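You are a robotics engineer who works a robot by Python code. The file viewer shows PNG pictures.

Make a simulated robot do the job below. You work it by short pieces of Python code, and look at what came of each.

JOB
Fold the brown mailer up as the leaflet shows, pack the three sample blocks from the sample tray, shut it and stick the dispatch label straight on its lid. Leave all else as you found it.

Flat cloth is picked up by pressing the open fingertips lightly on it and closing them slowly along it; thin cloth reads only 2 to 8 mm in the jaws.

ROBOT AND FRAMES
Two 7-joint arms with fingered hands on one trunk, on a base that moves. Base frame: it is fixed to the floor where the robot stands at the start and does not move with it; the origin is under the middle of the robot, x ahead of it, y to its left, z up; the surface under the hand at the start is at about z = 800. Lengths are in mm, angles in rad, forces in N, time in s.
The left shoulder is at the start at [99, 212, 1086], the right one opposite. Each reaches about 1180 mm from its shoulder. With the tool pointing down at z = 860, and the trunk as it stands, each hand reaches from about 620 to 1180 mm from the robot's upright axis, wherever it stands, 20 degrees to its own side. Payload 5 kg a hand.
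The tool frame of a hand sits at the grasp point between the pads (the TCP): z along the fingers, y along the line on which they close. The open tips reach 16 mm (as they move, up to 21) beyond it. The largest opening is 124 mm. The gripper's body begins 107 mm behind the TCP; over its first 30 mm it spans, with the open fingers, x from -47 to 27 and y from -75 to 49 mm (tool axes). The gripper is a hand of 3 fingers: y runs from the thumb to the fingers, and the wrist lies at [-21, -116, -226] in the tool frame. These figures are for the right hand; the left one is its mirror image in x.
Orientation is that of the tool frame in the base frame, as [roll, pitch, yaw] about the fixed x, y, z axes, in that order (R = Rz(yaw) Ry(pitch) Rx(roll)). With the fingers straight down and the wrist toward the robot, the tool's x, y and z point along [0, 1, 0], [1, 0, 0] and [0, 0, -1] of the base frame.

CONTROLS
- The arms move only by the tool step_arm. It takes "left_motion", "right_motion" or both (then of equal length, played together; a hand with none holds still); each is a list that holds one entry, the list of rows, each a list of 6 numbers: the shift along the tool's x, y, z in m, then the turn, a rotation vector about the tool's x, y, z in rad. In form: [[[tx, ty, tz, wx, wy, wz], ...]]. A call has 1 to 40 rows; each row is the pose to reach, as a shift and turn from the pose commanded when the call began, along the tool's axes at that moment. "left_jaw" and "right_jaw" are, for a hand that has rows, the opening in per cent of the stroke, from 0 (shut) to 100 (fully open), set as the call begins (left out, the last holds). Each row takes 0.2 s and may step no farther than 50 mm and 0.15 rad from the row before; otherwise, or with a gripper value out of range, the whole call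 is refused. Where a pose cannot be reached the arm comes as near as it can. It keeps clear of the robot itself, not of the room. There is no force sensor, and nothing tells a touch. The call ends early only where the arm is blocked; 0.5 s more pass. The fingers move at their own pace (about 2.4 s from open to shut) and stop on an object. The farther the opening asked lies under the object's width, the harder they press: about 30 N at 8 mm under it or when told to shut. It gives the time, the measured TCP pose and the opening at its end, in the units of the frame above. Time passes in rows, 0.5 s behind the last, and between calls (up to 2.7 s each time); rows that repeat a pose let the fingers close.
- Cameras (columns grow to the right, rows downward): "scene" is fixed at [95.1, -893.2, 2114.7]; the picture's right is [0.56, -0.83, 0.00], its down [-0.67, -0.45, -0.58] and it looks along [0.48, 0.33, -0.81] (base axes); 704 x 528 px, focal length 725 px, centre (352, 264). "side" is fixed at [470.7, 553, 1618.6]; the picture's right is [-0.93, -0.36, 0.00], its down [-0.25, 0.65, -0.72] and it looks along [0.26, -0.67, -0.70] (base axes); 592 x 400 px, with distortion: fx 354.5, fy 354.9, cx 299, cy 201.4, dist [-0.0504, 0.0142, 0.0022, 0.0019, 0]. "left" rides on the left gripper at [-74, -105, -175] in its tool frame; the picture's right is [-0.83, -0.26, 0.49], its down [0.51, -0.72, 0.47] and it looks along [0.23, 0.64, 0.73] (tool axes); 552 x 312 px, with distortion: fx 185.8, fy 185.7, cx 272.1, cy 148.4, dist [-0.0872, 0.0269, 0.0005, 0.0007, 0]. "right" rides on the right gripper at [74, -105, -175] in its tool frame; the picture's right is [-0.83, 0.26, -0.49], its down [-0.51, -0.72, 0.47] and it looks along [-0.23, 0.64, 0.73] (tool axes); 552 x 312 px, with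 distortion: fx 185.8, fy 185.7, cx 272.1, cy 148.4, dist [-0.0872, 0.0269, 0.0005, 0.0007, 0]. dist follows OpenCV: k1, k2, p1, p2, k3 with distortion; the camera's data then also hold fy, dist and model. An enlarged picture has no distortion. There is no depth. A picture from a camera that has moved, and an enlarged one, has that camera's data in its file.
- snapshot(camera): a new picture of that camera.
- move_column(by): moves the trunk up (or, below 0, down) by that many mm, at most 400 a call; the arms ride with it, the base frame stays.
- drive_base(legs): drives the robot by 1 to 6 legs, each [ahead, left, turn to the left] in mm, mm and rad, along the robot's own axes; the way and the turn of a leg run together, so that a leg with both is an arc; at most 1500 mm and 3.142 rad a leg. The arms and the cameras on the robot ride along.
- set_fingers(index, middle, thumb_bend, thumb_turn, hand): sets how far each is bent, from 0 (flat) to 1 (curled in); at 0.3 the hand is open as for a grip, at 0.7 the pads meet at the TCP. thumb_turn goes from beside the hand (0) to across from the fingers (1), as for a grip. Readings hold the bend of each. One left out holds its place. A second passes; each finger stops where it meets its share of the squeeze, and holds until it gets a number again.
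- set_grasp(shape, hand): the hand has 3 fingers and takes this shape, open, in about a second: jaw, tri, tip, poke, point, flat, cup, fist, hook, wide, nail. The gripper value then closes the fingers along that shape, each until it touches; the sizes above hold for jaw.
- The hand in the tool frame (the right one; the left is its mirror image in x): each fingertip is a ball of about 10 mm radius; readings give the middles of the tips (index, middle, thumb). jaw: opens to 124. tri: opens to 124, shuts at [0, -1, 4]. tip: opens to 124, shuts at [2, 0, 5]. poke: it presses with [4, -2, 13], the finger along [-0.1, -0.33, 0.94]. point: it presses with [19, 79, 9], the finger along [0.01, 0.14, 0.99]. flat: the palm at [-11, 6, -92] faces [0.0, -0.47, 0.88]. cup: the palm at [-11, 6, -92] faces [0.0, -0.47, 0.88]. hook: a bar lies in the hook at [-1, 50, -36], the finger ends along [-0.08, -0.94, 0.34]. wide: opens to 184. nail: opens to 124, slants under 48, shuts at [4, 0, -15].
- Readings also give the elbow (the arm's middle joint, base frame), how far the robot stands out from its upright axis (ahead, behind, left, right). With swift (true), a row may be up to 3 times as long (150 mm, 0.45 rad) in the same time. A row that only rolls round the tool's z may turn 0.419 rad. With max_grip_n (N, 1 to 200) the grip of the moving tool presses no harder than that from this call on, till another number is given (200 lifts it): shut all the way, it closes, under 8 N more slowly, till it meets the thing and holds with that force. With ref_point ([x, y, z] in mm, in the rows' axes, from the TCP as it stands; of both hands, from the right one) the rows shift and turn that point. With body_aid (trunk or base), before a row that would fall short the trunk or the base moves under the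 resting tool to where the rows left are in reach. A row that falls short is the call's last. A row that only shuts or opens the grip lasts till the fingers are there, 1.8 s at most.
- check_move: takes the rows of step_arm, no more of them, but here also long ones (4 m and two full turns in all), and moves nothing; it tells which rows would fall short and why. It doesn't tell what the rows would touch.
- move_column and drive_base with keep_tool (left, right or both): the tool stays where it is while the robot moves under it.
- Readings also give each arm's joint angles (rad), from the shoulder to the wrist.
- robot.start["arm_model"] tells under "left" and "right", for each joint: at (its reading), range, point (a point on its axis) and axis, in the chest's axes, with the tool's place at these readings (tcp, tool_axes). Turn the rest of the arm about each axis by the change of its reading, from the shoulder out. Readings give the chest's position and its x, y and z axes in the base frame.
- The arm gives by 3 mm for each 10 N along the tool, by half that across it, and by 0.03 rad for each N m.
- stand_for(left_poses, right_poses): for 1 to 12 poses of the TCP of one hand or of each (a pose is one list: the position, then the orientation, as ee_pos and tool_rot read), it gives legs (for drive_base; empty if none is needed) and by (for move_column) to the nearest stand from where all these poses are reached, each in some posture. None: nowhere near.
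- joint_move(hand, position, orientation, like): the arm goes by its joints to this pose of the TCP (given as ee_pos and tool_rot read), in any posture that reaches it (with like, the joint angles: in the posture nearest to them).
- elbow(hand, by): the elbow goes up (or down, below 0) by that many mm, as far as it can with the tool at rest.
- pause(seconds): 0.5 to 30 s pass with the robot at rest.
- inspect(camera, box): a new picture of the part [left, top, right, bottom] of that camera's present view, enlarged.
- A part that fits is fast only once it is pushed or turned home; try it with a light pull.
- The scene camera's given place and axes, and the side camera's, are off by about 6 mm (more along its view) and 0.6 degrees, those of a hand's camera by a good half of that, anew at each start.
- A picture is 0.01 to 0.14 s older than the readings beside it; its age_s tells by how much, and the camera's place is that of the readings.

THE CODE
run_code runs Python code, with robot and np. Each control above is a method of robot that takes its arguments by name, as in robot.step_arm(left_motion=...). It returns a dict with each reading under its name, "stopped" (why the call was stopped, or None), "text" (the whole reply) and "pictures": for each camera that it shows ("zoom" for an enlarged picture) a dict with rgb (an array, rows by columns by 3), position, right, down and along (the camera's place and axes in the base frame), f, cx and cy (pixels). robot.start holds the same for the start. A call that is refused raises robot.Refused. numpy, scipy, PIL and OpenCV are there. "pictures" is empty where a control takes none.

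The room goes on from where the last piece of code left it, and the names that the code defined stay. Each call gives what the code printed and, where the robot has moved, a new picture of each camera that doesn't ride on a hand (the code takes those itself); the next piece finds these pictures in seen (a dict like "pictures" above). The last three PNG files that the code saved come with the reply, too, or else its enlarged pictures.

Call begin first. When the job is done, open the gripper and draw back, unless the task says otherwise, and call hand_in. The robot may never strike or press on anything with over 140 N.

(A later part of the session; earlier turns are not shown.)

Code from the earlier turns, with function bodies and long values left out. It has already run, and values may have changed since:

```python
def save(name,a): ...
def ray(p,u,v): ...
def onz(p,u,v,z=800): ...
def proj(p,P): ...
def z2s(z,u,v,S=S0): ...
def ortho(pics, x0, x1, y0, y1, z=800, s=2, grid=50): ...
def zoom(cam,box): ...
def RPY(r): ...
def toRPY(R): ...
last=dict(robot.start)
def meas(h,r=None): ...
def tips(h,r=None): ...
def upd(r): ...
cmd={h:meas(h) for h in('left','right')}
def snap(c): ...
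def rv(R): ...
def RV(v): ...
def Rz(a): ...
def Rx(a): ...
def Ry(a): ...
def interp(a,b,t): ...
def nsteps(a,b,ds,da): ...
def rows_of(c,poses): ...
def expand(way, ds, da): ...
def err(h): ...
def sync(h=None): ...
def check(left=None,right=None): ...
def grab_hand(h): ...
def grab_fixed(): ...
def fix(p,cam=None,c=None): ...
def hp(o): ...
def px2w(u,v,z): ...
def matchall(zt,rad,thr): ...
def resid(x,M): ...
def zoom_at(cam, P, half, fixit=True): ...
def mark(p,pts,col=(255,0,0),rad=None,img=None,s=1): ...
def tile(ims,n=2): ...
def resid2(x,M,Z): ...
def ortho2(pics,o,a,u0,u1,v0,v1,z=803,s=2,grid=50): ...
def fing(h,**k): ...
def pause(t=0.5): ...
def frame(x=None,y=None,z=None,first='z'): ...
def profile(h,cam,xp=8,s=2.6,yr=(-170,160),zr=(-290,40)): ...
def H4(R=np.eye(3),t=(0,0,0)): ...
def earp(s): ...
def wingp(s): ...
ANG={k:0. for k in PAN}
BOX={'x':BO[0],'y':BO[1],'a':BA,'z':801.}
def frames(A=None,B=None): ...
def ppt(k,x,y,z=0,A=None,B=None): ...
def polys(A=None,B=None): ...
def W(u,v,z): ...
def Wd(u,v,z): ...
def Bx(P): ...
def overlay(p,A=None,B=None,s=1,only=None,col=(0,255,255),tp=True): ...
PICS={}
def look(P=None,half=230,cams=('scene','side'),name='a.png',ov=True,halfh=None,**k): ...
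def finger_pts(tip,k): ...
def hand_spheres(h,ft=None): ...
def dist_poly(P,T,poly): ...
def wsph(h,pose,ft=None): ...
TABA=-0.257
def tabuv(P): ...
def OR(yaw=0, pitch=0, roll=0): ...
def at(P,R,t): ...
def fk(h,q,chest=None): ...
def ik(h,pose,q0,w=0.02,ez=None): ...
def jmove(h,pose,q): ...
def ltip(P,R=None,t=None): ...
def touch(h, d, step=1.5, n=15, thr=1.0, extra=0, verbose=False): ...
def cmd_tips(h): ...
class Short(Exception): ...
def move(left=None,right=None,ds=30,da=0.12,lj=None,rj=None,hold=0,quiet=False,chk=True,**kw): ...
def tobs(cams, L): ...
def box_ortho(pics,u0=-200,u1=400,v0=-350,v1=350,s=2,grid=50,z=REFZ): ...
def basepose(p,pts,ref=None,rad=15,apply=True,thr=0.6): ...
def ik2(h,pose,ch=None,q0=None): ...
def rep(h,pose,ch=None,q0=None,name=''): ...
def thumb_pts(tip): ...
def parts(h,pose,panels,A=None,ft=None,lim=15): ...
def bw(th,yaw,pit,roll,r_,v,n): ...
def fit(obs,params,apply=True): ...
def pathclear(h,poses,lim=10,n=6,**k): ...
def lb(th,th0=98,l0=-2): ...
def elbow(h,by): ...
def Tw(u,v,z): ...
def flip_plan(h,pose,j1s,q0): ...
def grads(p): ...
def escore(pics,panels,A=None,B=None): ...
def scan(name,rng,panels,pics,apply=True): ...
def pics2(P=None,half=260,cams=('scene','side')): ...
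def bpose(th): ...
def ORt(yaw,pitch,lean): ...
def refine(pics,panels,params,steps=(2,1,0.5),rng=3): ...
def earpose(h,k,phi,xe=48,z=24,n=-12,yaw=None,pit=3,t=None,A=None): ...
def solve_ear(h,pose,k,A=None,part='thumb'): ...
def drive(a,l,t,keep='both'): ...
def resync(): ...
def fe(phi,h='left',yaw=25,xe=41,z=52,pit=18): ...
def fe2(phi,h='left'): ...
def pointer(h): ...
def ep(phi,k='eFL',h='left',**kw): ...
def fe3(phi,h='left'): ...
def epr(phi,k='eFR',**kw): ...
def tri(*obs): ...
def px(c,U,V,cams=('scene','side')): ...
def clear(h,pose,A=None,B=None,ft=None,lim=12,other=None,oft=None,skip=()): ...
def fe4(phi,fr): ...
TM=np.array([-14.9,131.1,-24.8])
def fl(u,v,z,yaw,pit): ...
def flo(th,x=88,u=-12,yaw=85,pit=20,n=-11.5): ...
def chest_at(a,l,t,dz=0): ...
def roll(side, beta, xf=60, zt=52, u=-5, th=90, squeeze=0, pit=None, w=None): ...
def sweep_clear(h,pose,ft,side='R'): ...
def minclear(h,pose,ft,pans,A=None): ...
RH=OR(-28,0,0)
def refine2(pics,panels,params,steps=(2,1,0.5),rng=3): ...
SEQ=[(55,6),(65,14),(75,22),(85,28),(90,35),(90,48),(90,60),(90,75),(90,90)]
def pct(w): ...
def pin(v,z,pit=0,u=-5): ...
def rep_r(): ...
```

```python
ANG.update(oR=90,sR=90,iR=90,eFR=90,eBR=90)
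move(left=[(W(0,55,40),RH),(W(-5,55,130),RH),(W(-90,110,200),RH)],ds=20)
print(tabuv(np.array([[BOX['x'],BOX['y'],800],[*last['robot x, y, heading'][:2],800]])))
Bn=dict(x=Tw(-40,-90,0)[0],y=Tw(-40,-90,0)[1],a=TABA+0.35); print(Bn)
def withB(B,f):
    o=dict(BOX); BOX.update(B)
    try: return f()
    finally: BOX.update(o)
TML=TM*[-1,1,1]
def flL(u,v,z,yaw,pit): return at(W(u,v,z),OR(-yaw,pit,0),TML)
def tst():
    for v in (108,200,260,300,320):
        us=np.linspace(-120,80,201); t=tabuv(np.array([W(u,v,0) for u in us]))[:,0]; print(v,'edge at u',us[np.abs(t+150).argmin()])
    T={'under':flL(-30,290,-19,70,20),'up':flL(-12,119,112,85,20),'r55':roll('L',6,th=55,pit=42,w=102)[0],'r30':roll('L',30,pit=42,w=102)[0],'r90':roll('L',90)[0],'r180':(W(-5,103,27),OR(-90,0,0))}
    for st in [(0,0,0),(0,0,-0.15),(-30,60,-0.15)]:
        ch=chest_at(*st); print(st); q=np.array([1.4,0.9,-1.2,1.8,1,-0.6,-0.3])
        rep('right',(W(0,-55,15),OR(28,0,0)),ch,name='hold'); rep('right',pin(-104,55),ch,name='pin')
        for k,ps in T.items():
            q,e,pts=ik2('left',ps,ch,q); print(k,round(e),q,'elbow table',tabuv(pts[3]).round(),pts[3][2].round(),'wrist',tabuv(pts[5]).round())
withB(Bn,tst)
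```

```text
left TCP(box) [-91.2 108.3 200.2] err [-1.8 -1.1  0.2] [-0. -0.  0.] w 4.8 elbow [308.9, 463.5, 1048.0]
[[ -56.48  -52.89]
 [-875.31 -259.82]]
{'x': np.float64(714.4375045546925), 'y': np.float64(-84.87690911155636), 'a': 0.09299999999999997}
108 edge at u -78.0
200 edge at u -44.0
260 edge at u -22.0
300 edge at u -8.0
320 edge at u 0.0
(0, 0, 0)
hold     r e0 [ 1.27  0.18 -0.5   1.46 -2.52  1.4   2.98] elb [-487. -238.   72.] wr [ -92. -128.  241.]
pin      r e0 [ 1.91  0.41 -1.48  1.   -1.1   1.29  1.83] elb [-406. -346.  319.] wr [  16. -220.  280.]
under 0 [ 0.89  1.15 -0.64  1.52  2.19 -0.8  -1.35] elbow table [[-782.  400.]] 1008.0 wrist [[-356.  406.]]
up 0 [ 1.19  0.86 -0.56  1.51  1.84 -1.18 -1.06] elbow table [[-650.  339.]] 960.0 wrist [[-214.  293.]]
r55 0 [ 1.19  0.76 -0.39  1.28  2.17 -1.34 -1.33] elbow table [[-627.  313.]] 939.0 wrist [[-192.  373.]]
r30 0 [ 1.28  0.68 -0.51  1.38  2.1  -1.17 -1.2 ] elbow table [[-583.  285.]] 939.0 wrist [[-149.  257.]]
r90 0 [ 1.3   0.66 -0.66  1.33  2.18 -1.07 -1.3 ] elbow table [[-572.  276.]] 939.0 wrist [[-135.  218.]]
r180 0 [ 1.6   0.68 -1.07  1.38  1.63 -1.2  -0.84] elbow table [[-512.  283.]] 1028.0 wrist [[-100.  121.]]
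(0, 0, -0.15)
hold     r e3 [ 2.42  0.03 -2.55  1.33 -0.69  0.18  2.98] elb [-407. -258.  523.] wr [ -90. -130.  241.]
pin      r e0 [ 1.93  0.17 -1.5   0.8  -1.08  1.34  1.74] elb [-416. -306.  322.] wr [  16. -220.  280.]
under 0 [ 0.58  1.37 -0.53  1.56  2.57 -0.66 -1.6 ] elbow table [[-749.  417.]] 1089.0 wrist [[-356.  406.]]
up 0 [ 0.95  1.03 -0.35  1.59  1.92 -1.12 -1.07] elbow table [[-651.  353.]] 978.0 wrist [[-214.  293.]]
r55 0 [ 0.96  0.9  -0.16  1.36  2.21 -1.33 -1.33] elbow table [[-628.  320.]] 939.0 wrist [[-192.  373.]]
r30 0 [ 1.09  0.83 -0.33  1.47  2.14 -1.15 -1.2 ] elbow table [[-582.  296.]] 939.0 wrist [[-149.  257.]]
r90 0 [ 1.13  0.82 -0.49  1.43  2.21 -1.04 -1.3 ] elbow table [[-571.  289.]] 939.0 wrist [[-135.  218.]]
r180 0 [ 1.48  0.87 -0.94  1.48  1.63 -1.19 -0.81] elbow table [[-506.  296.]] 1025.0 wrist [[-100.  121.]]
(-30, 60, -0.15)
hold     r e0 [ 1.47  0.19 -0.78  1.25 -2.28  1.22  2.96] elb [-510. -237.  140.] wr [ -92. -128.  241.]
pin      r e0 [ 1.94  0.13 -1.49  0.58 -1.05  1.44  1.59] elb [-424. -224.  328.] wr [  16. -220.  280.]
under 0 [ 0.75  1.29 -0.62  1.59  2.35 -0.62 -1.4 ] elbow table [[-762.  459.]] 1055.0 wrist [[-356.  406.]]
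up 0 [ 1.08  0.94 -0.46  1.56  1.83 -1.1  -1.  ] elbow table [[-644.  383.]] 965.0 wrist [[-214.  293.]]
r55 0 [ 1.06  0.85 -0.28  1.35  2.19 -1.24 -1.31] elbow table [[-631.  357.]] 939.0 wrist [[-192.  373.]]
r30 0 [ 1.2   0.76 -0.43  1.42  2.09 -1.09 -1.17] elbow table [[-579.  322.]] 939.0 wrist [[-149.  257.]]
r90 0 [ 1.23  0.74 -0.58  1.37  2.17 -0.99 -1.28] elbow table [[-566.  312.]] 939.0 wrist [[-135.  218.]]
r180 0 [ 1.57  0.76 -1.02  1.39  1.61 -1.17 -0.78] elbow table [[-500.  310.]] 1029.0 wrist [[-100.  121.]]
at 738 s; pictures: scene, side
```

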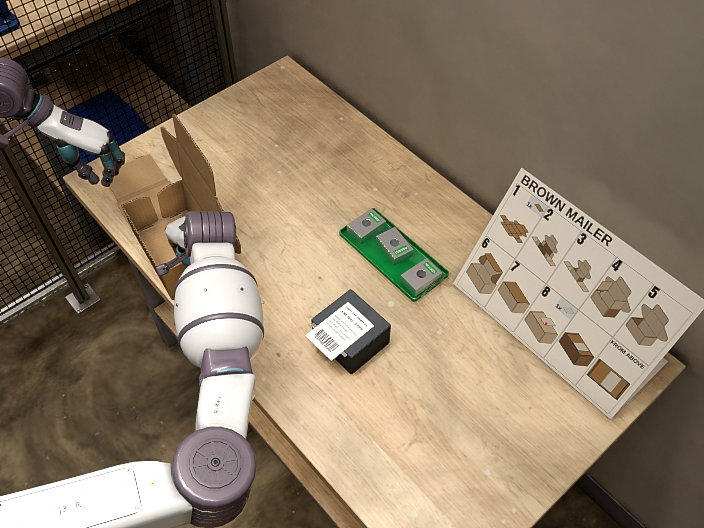

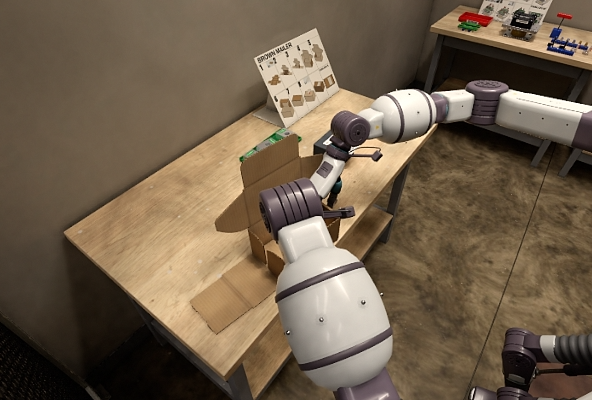

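```python
move(right=pin(-104.5,58,0,u=0),ds=6)
move(right=cmd['right'],rj=0,hold=8,max_grip_n=30); rep_r()
def carry(h,Bn,n=8,dz=1.5):
    # poses of the hand that take the box from BOX to Bn
    p,R=cmd[h]; c0=np.array([BOX['x'],BOX['y'],0]); out=[]
    for t in np.linspace(0,1,n+1):
        da=(Bn['a']-BOX['a'])*t; c=c0+t*(np.array([Bn['x'],Bn['y'],0])-c0)
        out.append((c+Rz(da)@(p-c0)+[0,0,dz],Rz(da)@R))
    out.append((out[-1][0]-[0,0,dz],out[-1][1])); return out
cw=carry('right',Bn)
move(right=cw,ds=8,da=0.04); BOX.update(Bn); rep_r()
move(right=cmd['right'],rj=35,hold=6,quiet=True)
p,R=cmd['right']
move(right=[(p+[0,0,90],R),(p+Wd(-90,-60,170),R)],ds=20)
look(W(0,30,50),half=260,cams=('scene','side','right','left'),halfh=260,ov=True)
```

```text
right TCP(box) [  -0.3 -104.3   59.4] err [-0.2  0.3  1.4] [-0.  0. -0.] w 43.0 elbow [291.4, -535.6, 1089.5]
right TCP(box) [  -0.2 -104.4   59.1] err [-0.2  0.2  1.1] [ 0. -0.  0.] w 5.4 elbow [291.4, -535.6, 1089.5]
tips [[-7.0, -94.0, 54.0], [15.0, -94.0, 54.0], [-1.0, -119.0, 55.0]] w 5.4 err [-0.2  0.2  1.1] [0.7, 0.7, 0.68, 1.0]
right TCP(box) [  75.6 -123.7   58.4] err [0.4 0.1 0.4] [ 0.01 -0.01 -0.  ] w 4.7 elbow [341.8, -454.5, 1089.6]
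tips [[-11.0, -95.0, 55.0], [15.0, -95.0, 53.0], [-1.0, -118.0, 56.0]] w 4.7 err [0.4 0.1 0.4] [0.7, 0.7, 0.68, 1.0]
right TCP(box) [ -90.5 -166.2  228.2] err [-0.3 -1.8  0.2] [-0. -0.  0.] w 43.7 elbow [283.6, -564.4, 1155.9]
at 753 s; pictures: scene, side, a.png
```

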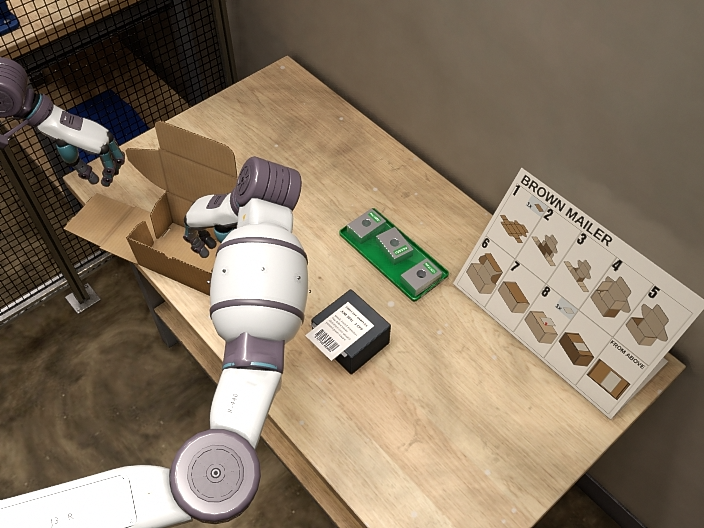

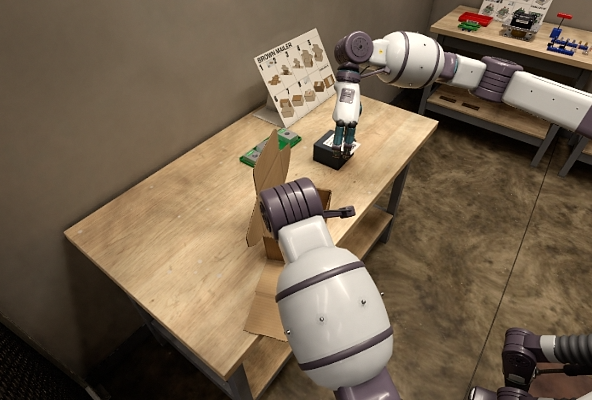

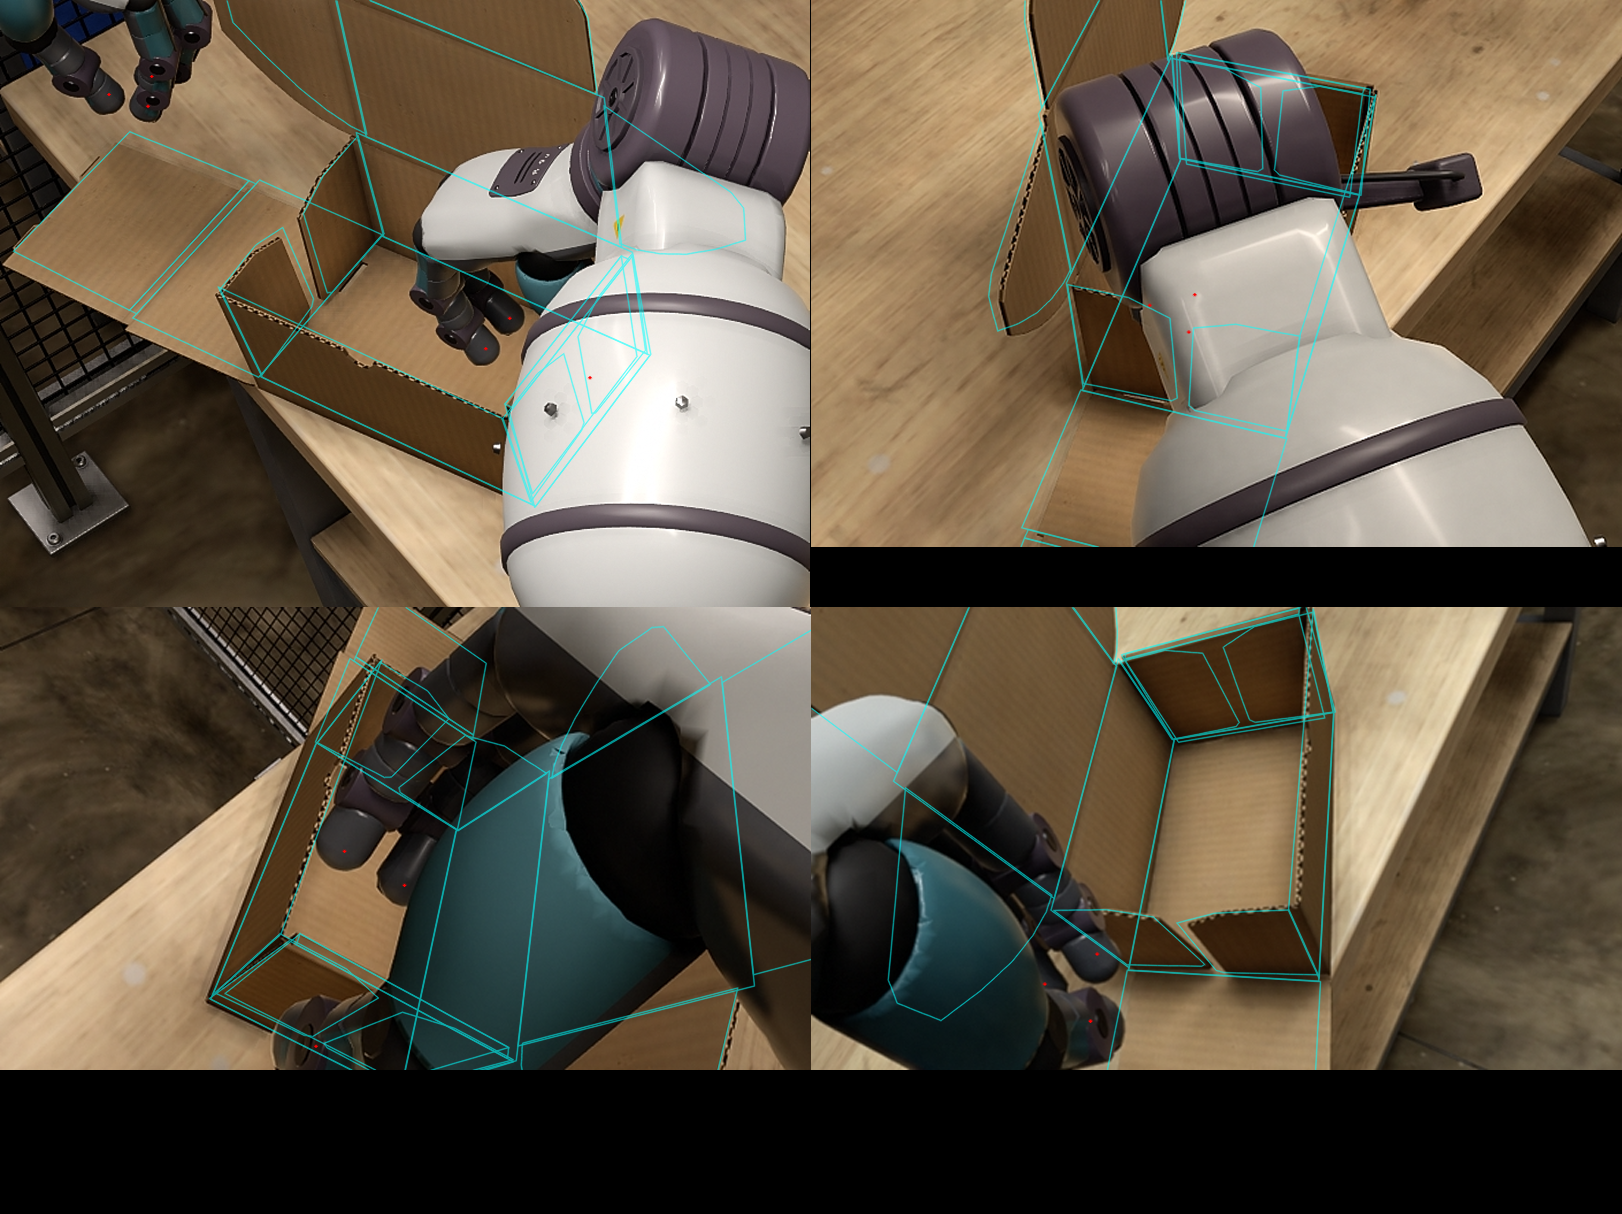

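```python
pics=[PICS[c] for c in ('scene','side','left','right')]
refine2(pics,['front','eFL','eBL','oL','iL','back','lid','wL','tuck','oR'],['a','x','y','front','back','lid','eFL','eBL'],steps=(2,1,0.5))
RHr=OR(28,0,0)
mid=(W(-150,-300,300),OR(60,0,0))
move(right=mid,ds=30); print(last['right_joint angles'])
q=np.array(last['right_joint angles']); q2=q.copy(); q2[4]+=np.pi; q2[5]*=-1; q2[6]-=np.pi
tgt=(W(-150,-300,300),OR(40,0,0))
q2=rep('right',tgt,q0=q2)
for t in np.linspace(0,1,7):
    p,R,pts=fk('right',q+(q2-q)*t); print(Bx(p).round(),clear('right',(p,R),lim=60,other=cmd['left']))
```

```text
{'a': 0.121, 'x': 710.938, 'y': -83.377, 'front': 87.0, 'back': 88.0, 'lid': -1.961, 'eFL': 90.0, 'eBL': 92.266}
right TCP(box) [-149.3 -299.8  300.9] err [0.7 0.3 0.9] [ 0.  0. -0.] w 43.7 elbow [177.0, -660.6, 1189.5]
[2.023, 0.951, -1.19, 1.525, -1.211, 1.395, 2.447]
         r e0 [ 1.95  1.   -1.09  1.66  1.7  -1.31 -0.29] elb [-621. -517.  372.] wr [-225. -391.  526.]
[-150. -300.  300.] 
[ -92. -206.  409.] 
[ -34. -211.  530.] 
[  20. -292.  567.] 
[  37. -359.  491.] 
[ -21. -353.  371.] 
[-150. -300.  300.]
at 754 s; pictures: scene, side
```

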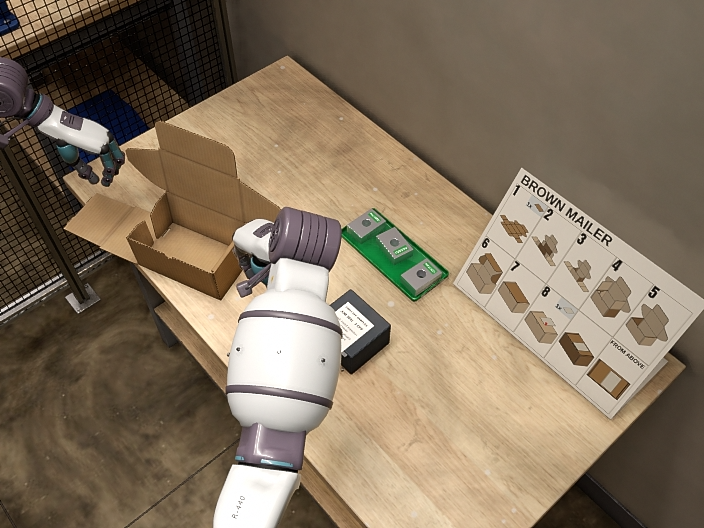

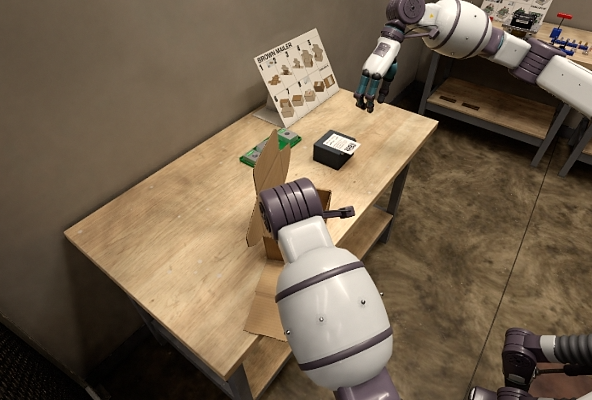

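```python
try: jmove('right',tgt,q2)
except robot.Refused as e:
    print('refused',e)
    qm=(q+q2)/2; pm,Rm,_=fk('right',qm); jmove('right',(pm,Rm),qm); jmove('right',tgt,q2)
move(right=cmd['right'],rj=3,hold=5,quiet=True)
print(last['right_fingertips'])
g1=(W(-20,-60,170),RHr); g2=(W(0,-53,110),RHr); g3=(W(0,-53,24),RHr)
pathclear('right',[g1,g2,g3],lim=10); print(sweep_clear('right',g3,None,'L'))
print(check(right=[g1,g2,g3]))
```

```text
right err (array([-0.45, -0.01, -0.6 ]), array([ 0., -0., -0.])) [1.913, 0.986, -1.037, 1.663, 1.682, -1.332, -0.288] [154.6, -671.7, 1163.3]
[[8.3, 12.6, 5.0], [-14.5, 11.9, 5.0], [0.1, -13.5, 4.0]]
right path: ['2.1.0 base:index3:7 TABLE:index3:9']
14.325012075688853
every row is in reach
right fingertips at the last pose, as now bent (base frame): [[723.0, -123.0, 819.0], [736.0, -141.0, 819.0], [707.0, -143.0, 820.0]]
at 763 s; pictures: scene, side
```

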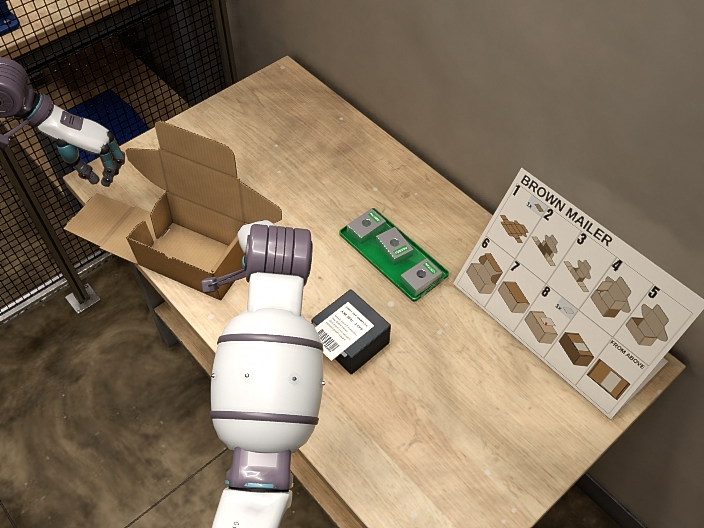

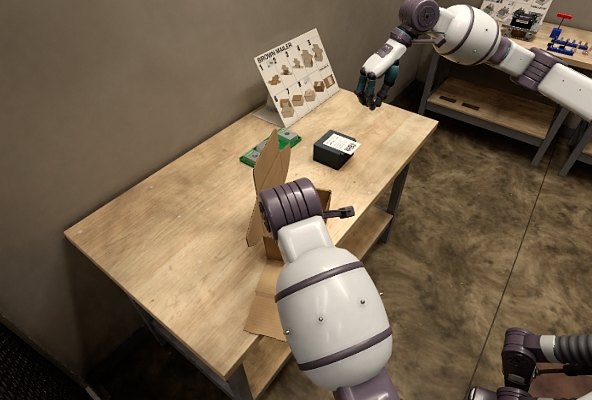

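```python
move(right=[g1,g2,g3],ds=20)
move(right=(W(0,-53,11),RHr),ds=3); print(last['right_fingertips'])
for v in (200,260,290,320):
    us=np.linspace(-120,80,201); t=tabuv(np.array([W(u,v,0) for u in us]))[:,0]; print(v,'edge at u',us[np.abs(t+150).argmin()])
print(Bx(cmd['left'][0]))
s0=(W(-190,330,170),OR(-60,10,0))
pathclear('left',[s0],lim=30)
move(left=s0,ds=25)
upd(robot.set_grasp(shape='flat',hand='left')); pause(3); print(last['left_fingertips'],last['left_joint angles'])
def flI(th,b,x=72,u=-22,yaw=85,pit=20):
    P=Bx(ppt('iL',x,0,-11.5,A={'oL':th,'sL':b/2,'iL':b/2})); return flL(u,P[1],P[2],yaw,pit)
appL=[flL(-60,370,60,70,20),flL(-55,365,-24,70,20),flL(-24,290,-24,70,20)]
SQ=[(0,0,70),(8,5,72),(22,12,76),(38,15,80),(55,16,85),(70,17,85),(83,18,85),(90,22,85)]
arcL=[flI(t,b,yaw=y) for t,b,y in SQ]
pathclear('left',appL,lim=8)
for (t,b,y),ps in zip(SQ,arcL): print(t,Bx(ps[0]+ps[1]@TML).round(),clear('left',ps,A={'oL':t,'sL':b/2,'iL':b/2},lim=10,other=cmd['right']))
print(check(left=appL+arcL))
```

```text
right TCP(box) [ -0.4 -53.9  23.1] err [-0.3 -0.9 -0.9] [-0.  0. -0.] w 4.1 elbow [296.4, -506.5, 1041.9]
right TCP(box) [ -1.1 -53.   19.2] err [-1.1 -0.1  8.2] [ 0.  0. -0.] w 4.1 elbow [298.5, -505.0, 1036.4]
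[[8.3, 12.6, 5.0], [-14.5, 11.9, 5.0], [-0.7, -13.5, 2.8]]
200 edge at u -35.0
260 edge at u -11.0
290 edge at u 1.0
320 edge at u 13.0
[-16.82 179.58 200.  ]
left path: clear
left TCP(box) [-191.2  329.4  171. ] err [-1.1 -0.8  1. ] [ 0.  0. -0.] w 4.9 elbow [64.7, 635.0, 1190.6]
[[-15.6, 118.9, -29.9], [14.4, 131.3, -23.8], [-55.8, 68.0, -58.1]] [1.023, 1.553, -0.559, 2.204, 1.703, -0.731, -0.248]
left path: ['2.0.8 iL:middle2:6', '2.1.0 iL:middle2:1']
0 [-22. 290. -10.] iL:middle2:-12
8 [-22. 290.  22.] iL:middle2:-4
22 [-22. 276.  74.] iL:middle3:1
38 [-22. 247. 120.] iL:middle3:1
55 [-22. 205. 156.] iL:middle3:0
70 [-22. 160. 176.] iL:middle3:0
83 [-22. 118. 183.] iL:middle3:-0
90 [-22.  91. 182.] iL:middle3:-0
every row is in reach
left fingertips at the last pose, as now bent (base frame): [[645.0, 10.0, 982.0], [678.0, 4.0, 981.0], [595.0, 59.0, 991.0]]
at 777 s; pictures: scene, side
```

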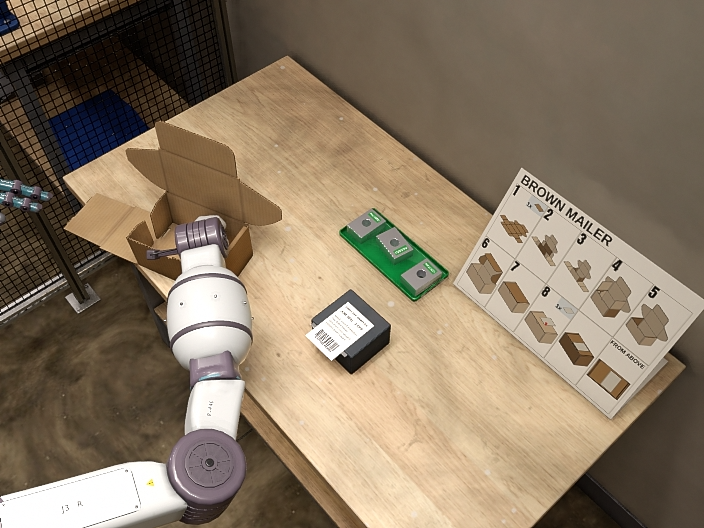

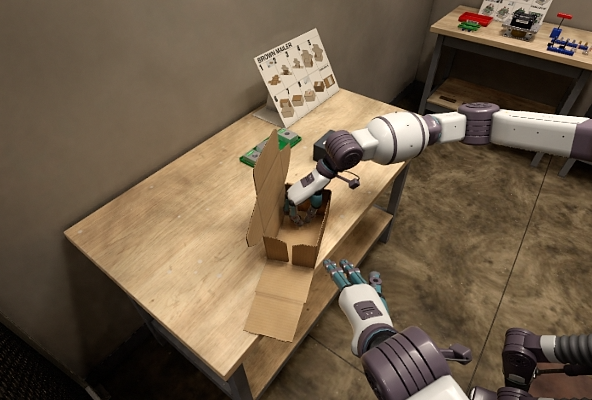

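```python
appL=[flL(-115,300,60,65,20),flL(-110,295,-29,68,20),flL(-24,290,-29,70,20)]
pathclear('left',appL,lim=8)
q=np.array(last['left_joint angles'])
for ps in appL:
    q,e,pts=ik2('left',ps,q0=q); print(q,tabuv(pts[3]).round(),tabuv(pts[5]).round())
move(left=appL[0],ds=25); print('elbow table',tabuv(np.array(last['left_elbow'])))
move(left=appL[1:],ds=15); print('elbow table',tabuv(np.array(last['left_elbow'])))
move(left=arcL[:5],ds=10); print('elbow table',tabuv(np.array(last['left_elbow'])),last['left_joint angles'])
look(W(0,130,100),half=190,cams=('scene','side','right','left'),halfh=190,ov=True,A={'oL':55,'sL':8,'iL':8})
```

```text
left path: ['2.0.7 iL:middle2:7', '2.0.8 iL:middle2:6', '2.1.0 iL:middle2:6']
[ 0.19  1.48 -0.13  1.94  2.36 -0.46 -1.29] [[-874.  435.]] [[-476.  358.]]
[ 0.33  1.02 -0.04  1.78  1.87 -0.83 -1.15] [[-895.  363.]] [[-458.  366.]]
[ 0.68  1.   -0.29  1.53  1.92 -0.93 -1.23] [[-805.  364.]] [[-368.  400.]]
left TCP(box) [-178.   396.7   -9.8] err [-0.8 -1.1 -1.7] [-0. -0. -0.] w 0.3 elbow [59.0, 632.7, 1174.0]
elbow table [[-856.3   437.41]]
left TCP(box) [-78.1 391.5 -97.8] err [-0.7 -1.3 -0.7] [-0.  0. -0.] w 0.3 elbow [132.2, 585.5, 1044.4]
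elbow table [[-773.51  410.37]]
left TCP(box) [-47.2 318.3  87.8] err [-0.4  0.6 -0.2] [ 0. -0. -0.] w 0.3 elbow [194.1, 566.9, 1071.2]
elbow table [[-708.92  408.11]] [1.36, 1.159, -0.885, 1.573, 2.189, -1.042, -1.189]
at 787 s; pictures: scene, side, a.png
```

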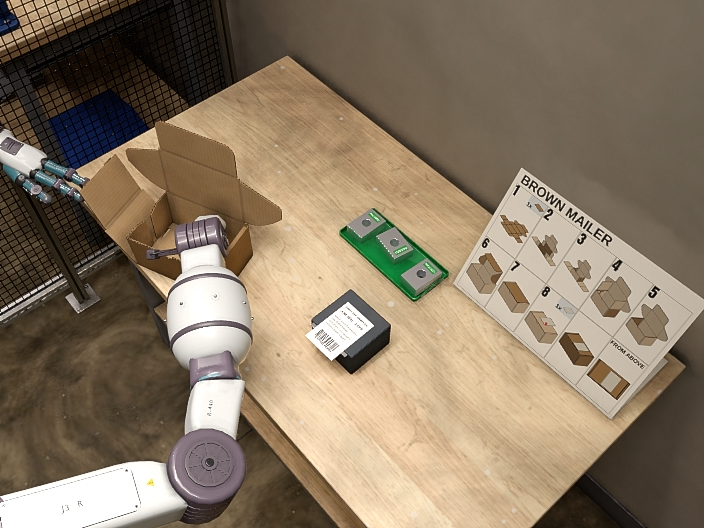

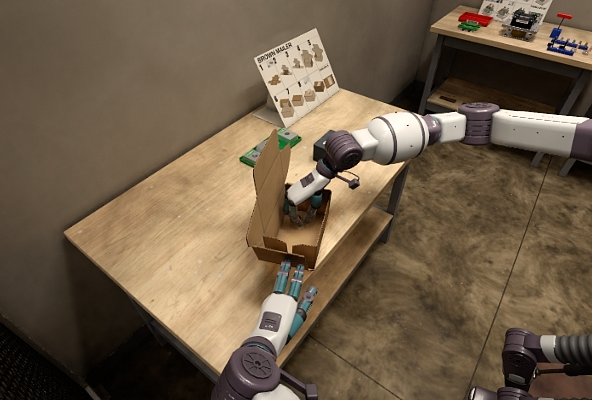

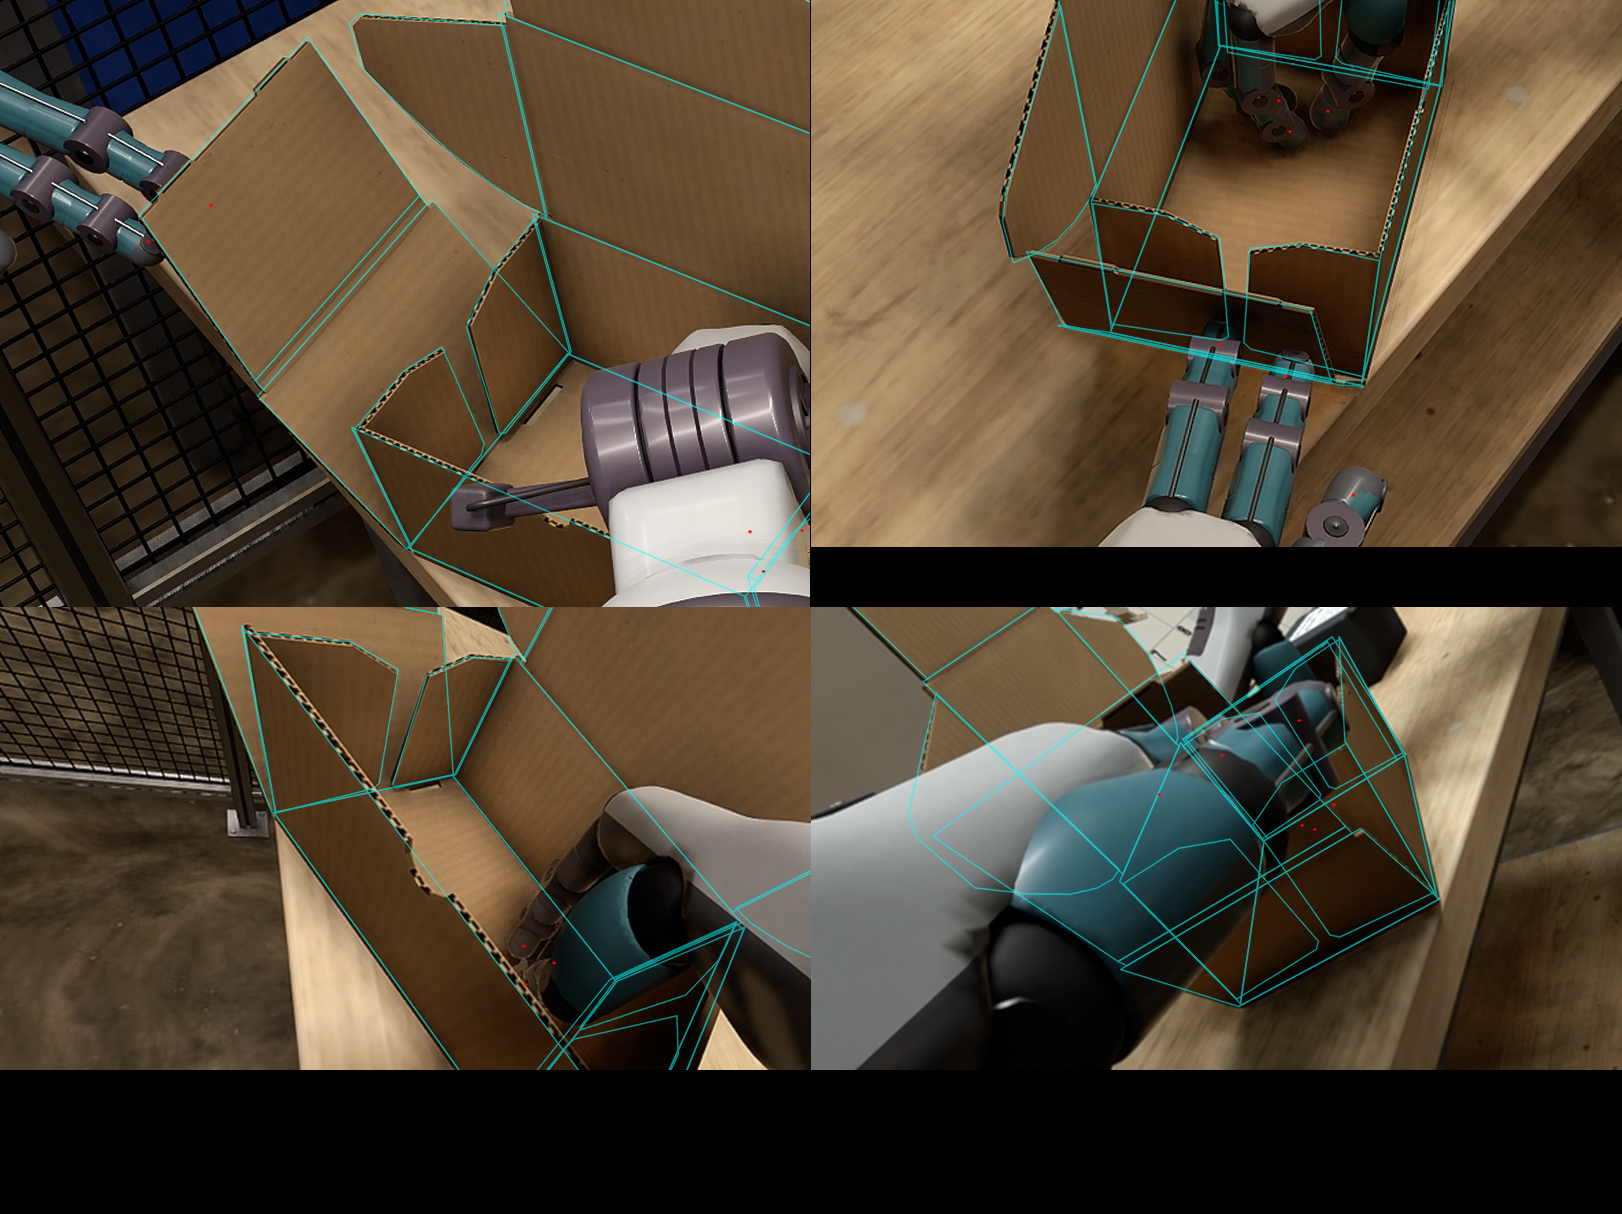

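```python
move(left=arcL[5:],ds=8,hold=1)
look(W(0,100,100),half=190,cams=('scene','side'),ov=True,A={'oL':90,'sL':11,'iL':11},name='b.png')
ps0=roll('L',6,th=55,pit=42,w=102)[0]; pre=(ps0[0]+Wd(0,55,20),ps0[1])
move(left=[flI(80,15),flI(68,10),flI(55,4),flL(-22,262,150,85,25),pre],ds=14)
upd(robot.set_grasp(shape='jaw',hand='left')); pause(2.5)
move(left=cmd['left'],lj=66,hold=6,max_grip_n=30)
print(last['left_fingertips'],last['left_joint angles'],tabuv(np.array(last['left_elbow'])))
ANG.update(oL=54,sL=2,iL=2)
look(W(0,130,100),half=190,cams=('scene','side'),ov=True)
pics=[PICS[c] for c in ('scene','side')]
refine2(pics,['front','eFL','eBL','oL','iL','back','lid','wL'],['x','y','a','oL','iL','front','back','lid'],steps=(1,0.5))
```

```text
left TCP(box) [-47.8 204.1 113.5] err [-1.1  0.5 -0.6] [-0. -0. -0.] w 0.3 elbow [244.7, 529.1, 1055.3]
left TCP(box) [ -4.9 305.2 128.1] err [ 0.1 -0.2  0.7] [ 0.  0. -0.] w 0.3 elbow [227.9, 532.5, 1025.0]
left TCP(box) [ -4.8 305.1 127.9] err [ 0.2 -0.3  0.5] [ 0.01  0.   -0.  ] w 81.1 elbow [227.9, 532.5, 1025.0]
[[-9.1, 51.8, 4.6], [16.3, 50.9, 5.3], [0.3, -51.9, 4.1]] [1.325, 1.021, -0.756, 1.307, 2.536, -1.216, -1.484] [[-667.48  383.43]]
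{'x': 710.938, 'y': -83.877, 'a': 0.119, 'oL': 54.0, 'iL': 1.5, 'front': 87.5, 'back': 88.0, 'lid': -1.961}
at 802 s; pictures: scene, side, b.png, a.png
```

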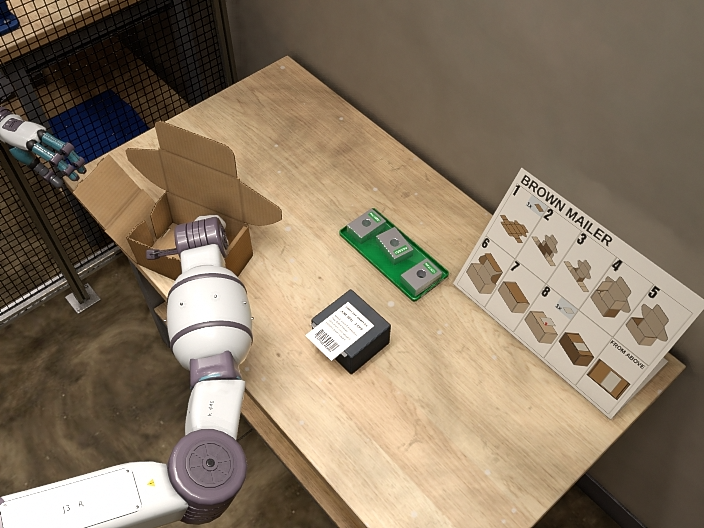

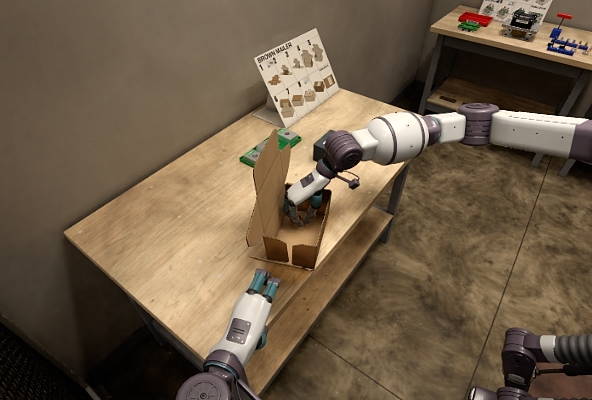

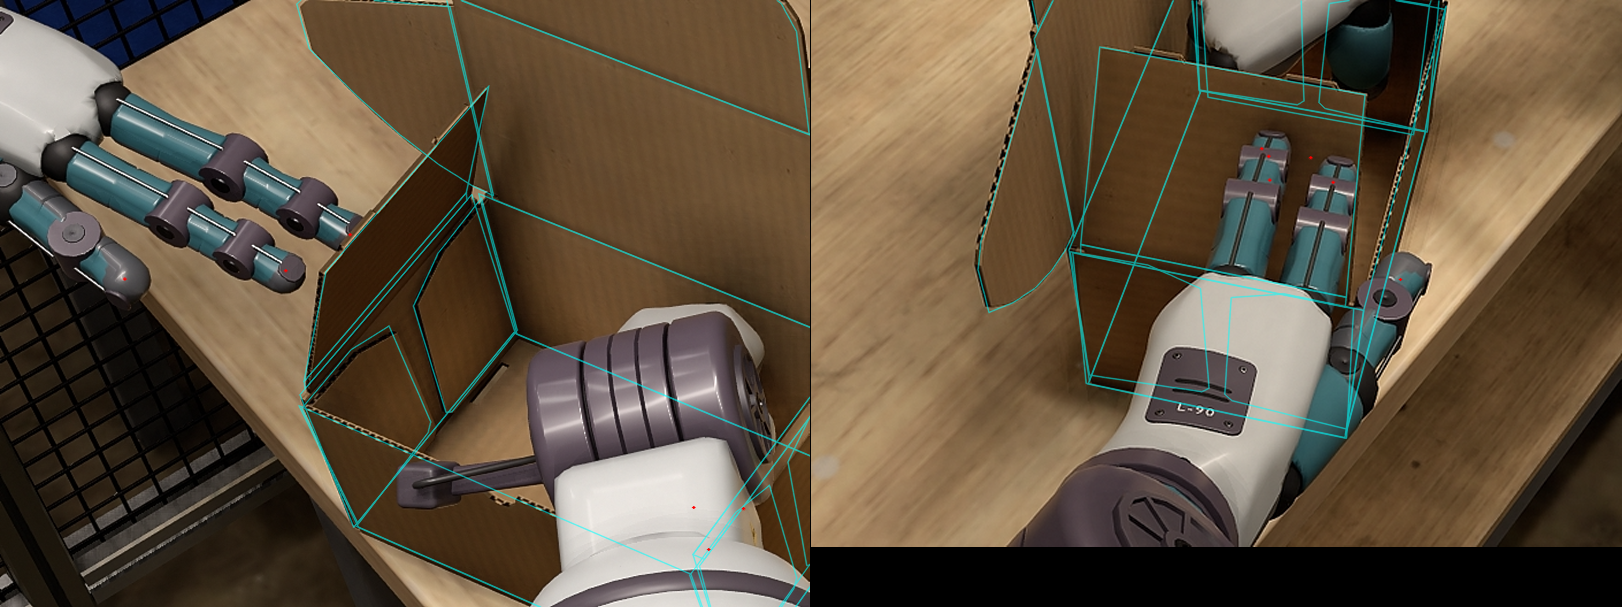

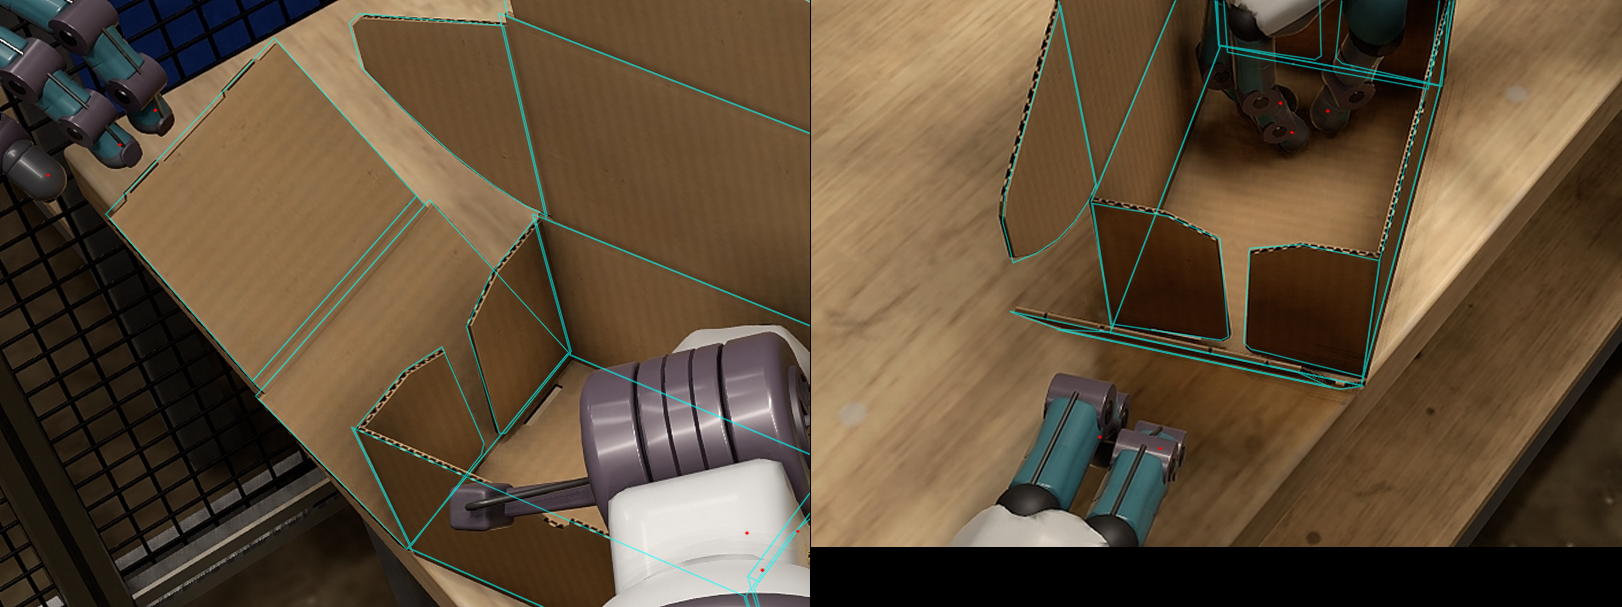

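```python
def rep_h(h): print(h,'tips',Bx(tips(h)).round(0).tolist(),'w',last[h+'_grip_width'],'err',err(h)[0].round(1),last[h+'_bend'])
RPL=[roll('L',b,th=t,pit=42,w=103)[0] for t,b in SEQ]
def pinL(v,z,pit=0,u=-5): return (W(u,v,z),OR(-90,pit,0))
print(check(left=RPL+[roll('L',b)[0] for b in (110,135,150)]+[pinL(93,59),pinL(103,27)]))
move(left=RPL[:7],ds=8,hold=1)
look(W(0,80,110),half=150,cams=('scene','side'),ov=True,A={'oL':90,'sL':30,'iL':30},name='b.png')
move(left=RPL[7:],ds=5,hold=1)
for b,zt in ((98,52),(106,52),(114,52),(122,52),(130,52),(137,52),(145,52),(152,52)):
    ps,w,pit=roll('L',b,zt=zt); move(left=ps,ds=4,da=0.04,lj=pct(w),quiet=True)
    rep_h('left')
look(W(0,80,70),half=130,cams=('scene','side','right','left'),halfh=130,ov=True,A={'oL':90,'sL':76,'iL':76})
```

```text
every row is in reach
left fingertips at the last pose, as now bent (base frame): [[690.0, -34.0, 821.0], [715.0, -31.0, 821.0], [687.0, 69.0, 822.0]]
left TCP(box) [ -5.3  99.7 118.5] err [-0.3  0.  -0.3] [ 0. -0. -0.] w 81.9 elbow [292.5, 453.6, 997.2]
left TCP(box) [-5.  84.7 88.4] err [-0. -0. -1.] [ 0. -0. -0.] w 81.5 elbow [295.7, 437.8, 979.6]
left tips [[-14.0, 42.0, 111.0], [9.0, 42.0, 111.0], [-5.0, 119.0, 52.0]] w 76.2 err [-0.7 -0.4 -0.2] [0.45, 0.45, 0.46, 0.99]
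left tips [[-13.0, 44.0, 100.0], [10.0, 43.0, 100.0], [-4.0, 117.0, 52.0]] w 66.6 err [ 0.7 -0.1 -0.8] [0.48, 0.48, 0.49, 1.0]
left tips [[-13.0, 42.0, 94.0], [10.0, 42.0, 94.0], [-4.0, 118.0, 53.0]] w 65.7 err [ 0.3 -0.1 -0.1] [0.48, 0.48, 0.49, 1.0]
left tips [[-14.0, 46.0, 83.0], [10.0, 46.0, 84.0], [-5.0, 117.0, 52.0]] w 58.0 err [ 0.2  0.1 -1.5] [0.5, 0.51, 0.53, 1.0]
left tips [[-14.0, 49.0, 75.0], [10.0, 51.0, 75.0], [-5.0, 117.0, 53.0]] w 51.2 err [ 0.3  0.9 -1.2] [0.53, 0.53, 0.54, 1.0]
left tips [[-14.0, 55.0, 69.0], [11.0, 55.0, 70.0], [-5.0, 116.0, 54.0]] w 45.9 err [ 0. -0. -0.] [0.55, 0.55, 0.56, 1.0]
left tips [[-15.0, 61.0, 65.0], [10.0, 61.0, 64.0], [-6.0, 116.0, 54.0]] w 38.7 err [-1.2  0.2  0.7] [0.58, 0.58, 0.58, 1.0]
left tips [[-14.0, 74.0, 59.0], [11.0, 72.0, 60.0], [-6.0, 114.0, 55.0]] w 30.1 err [-0.6  2.1 -0. ] [0.64, 0.63, 0.61, 1.0]
at 819 s; pictures: scene, side, b.png, a.png
```

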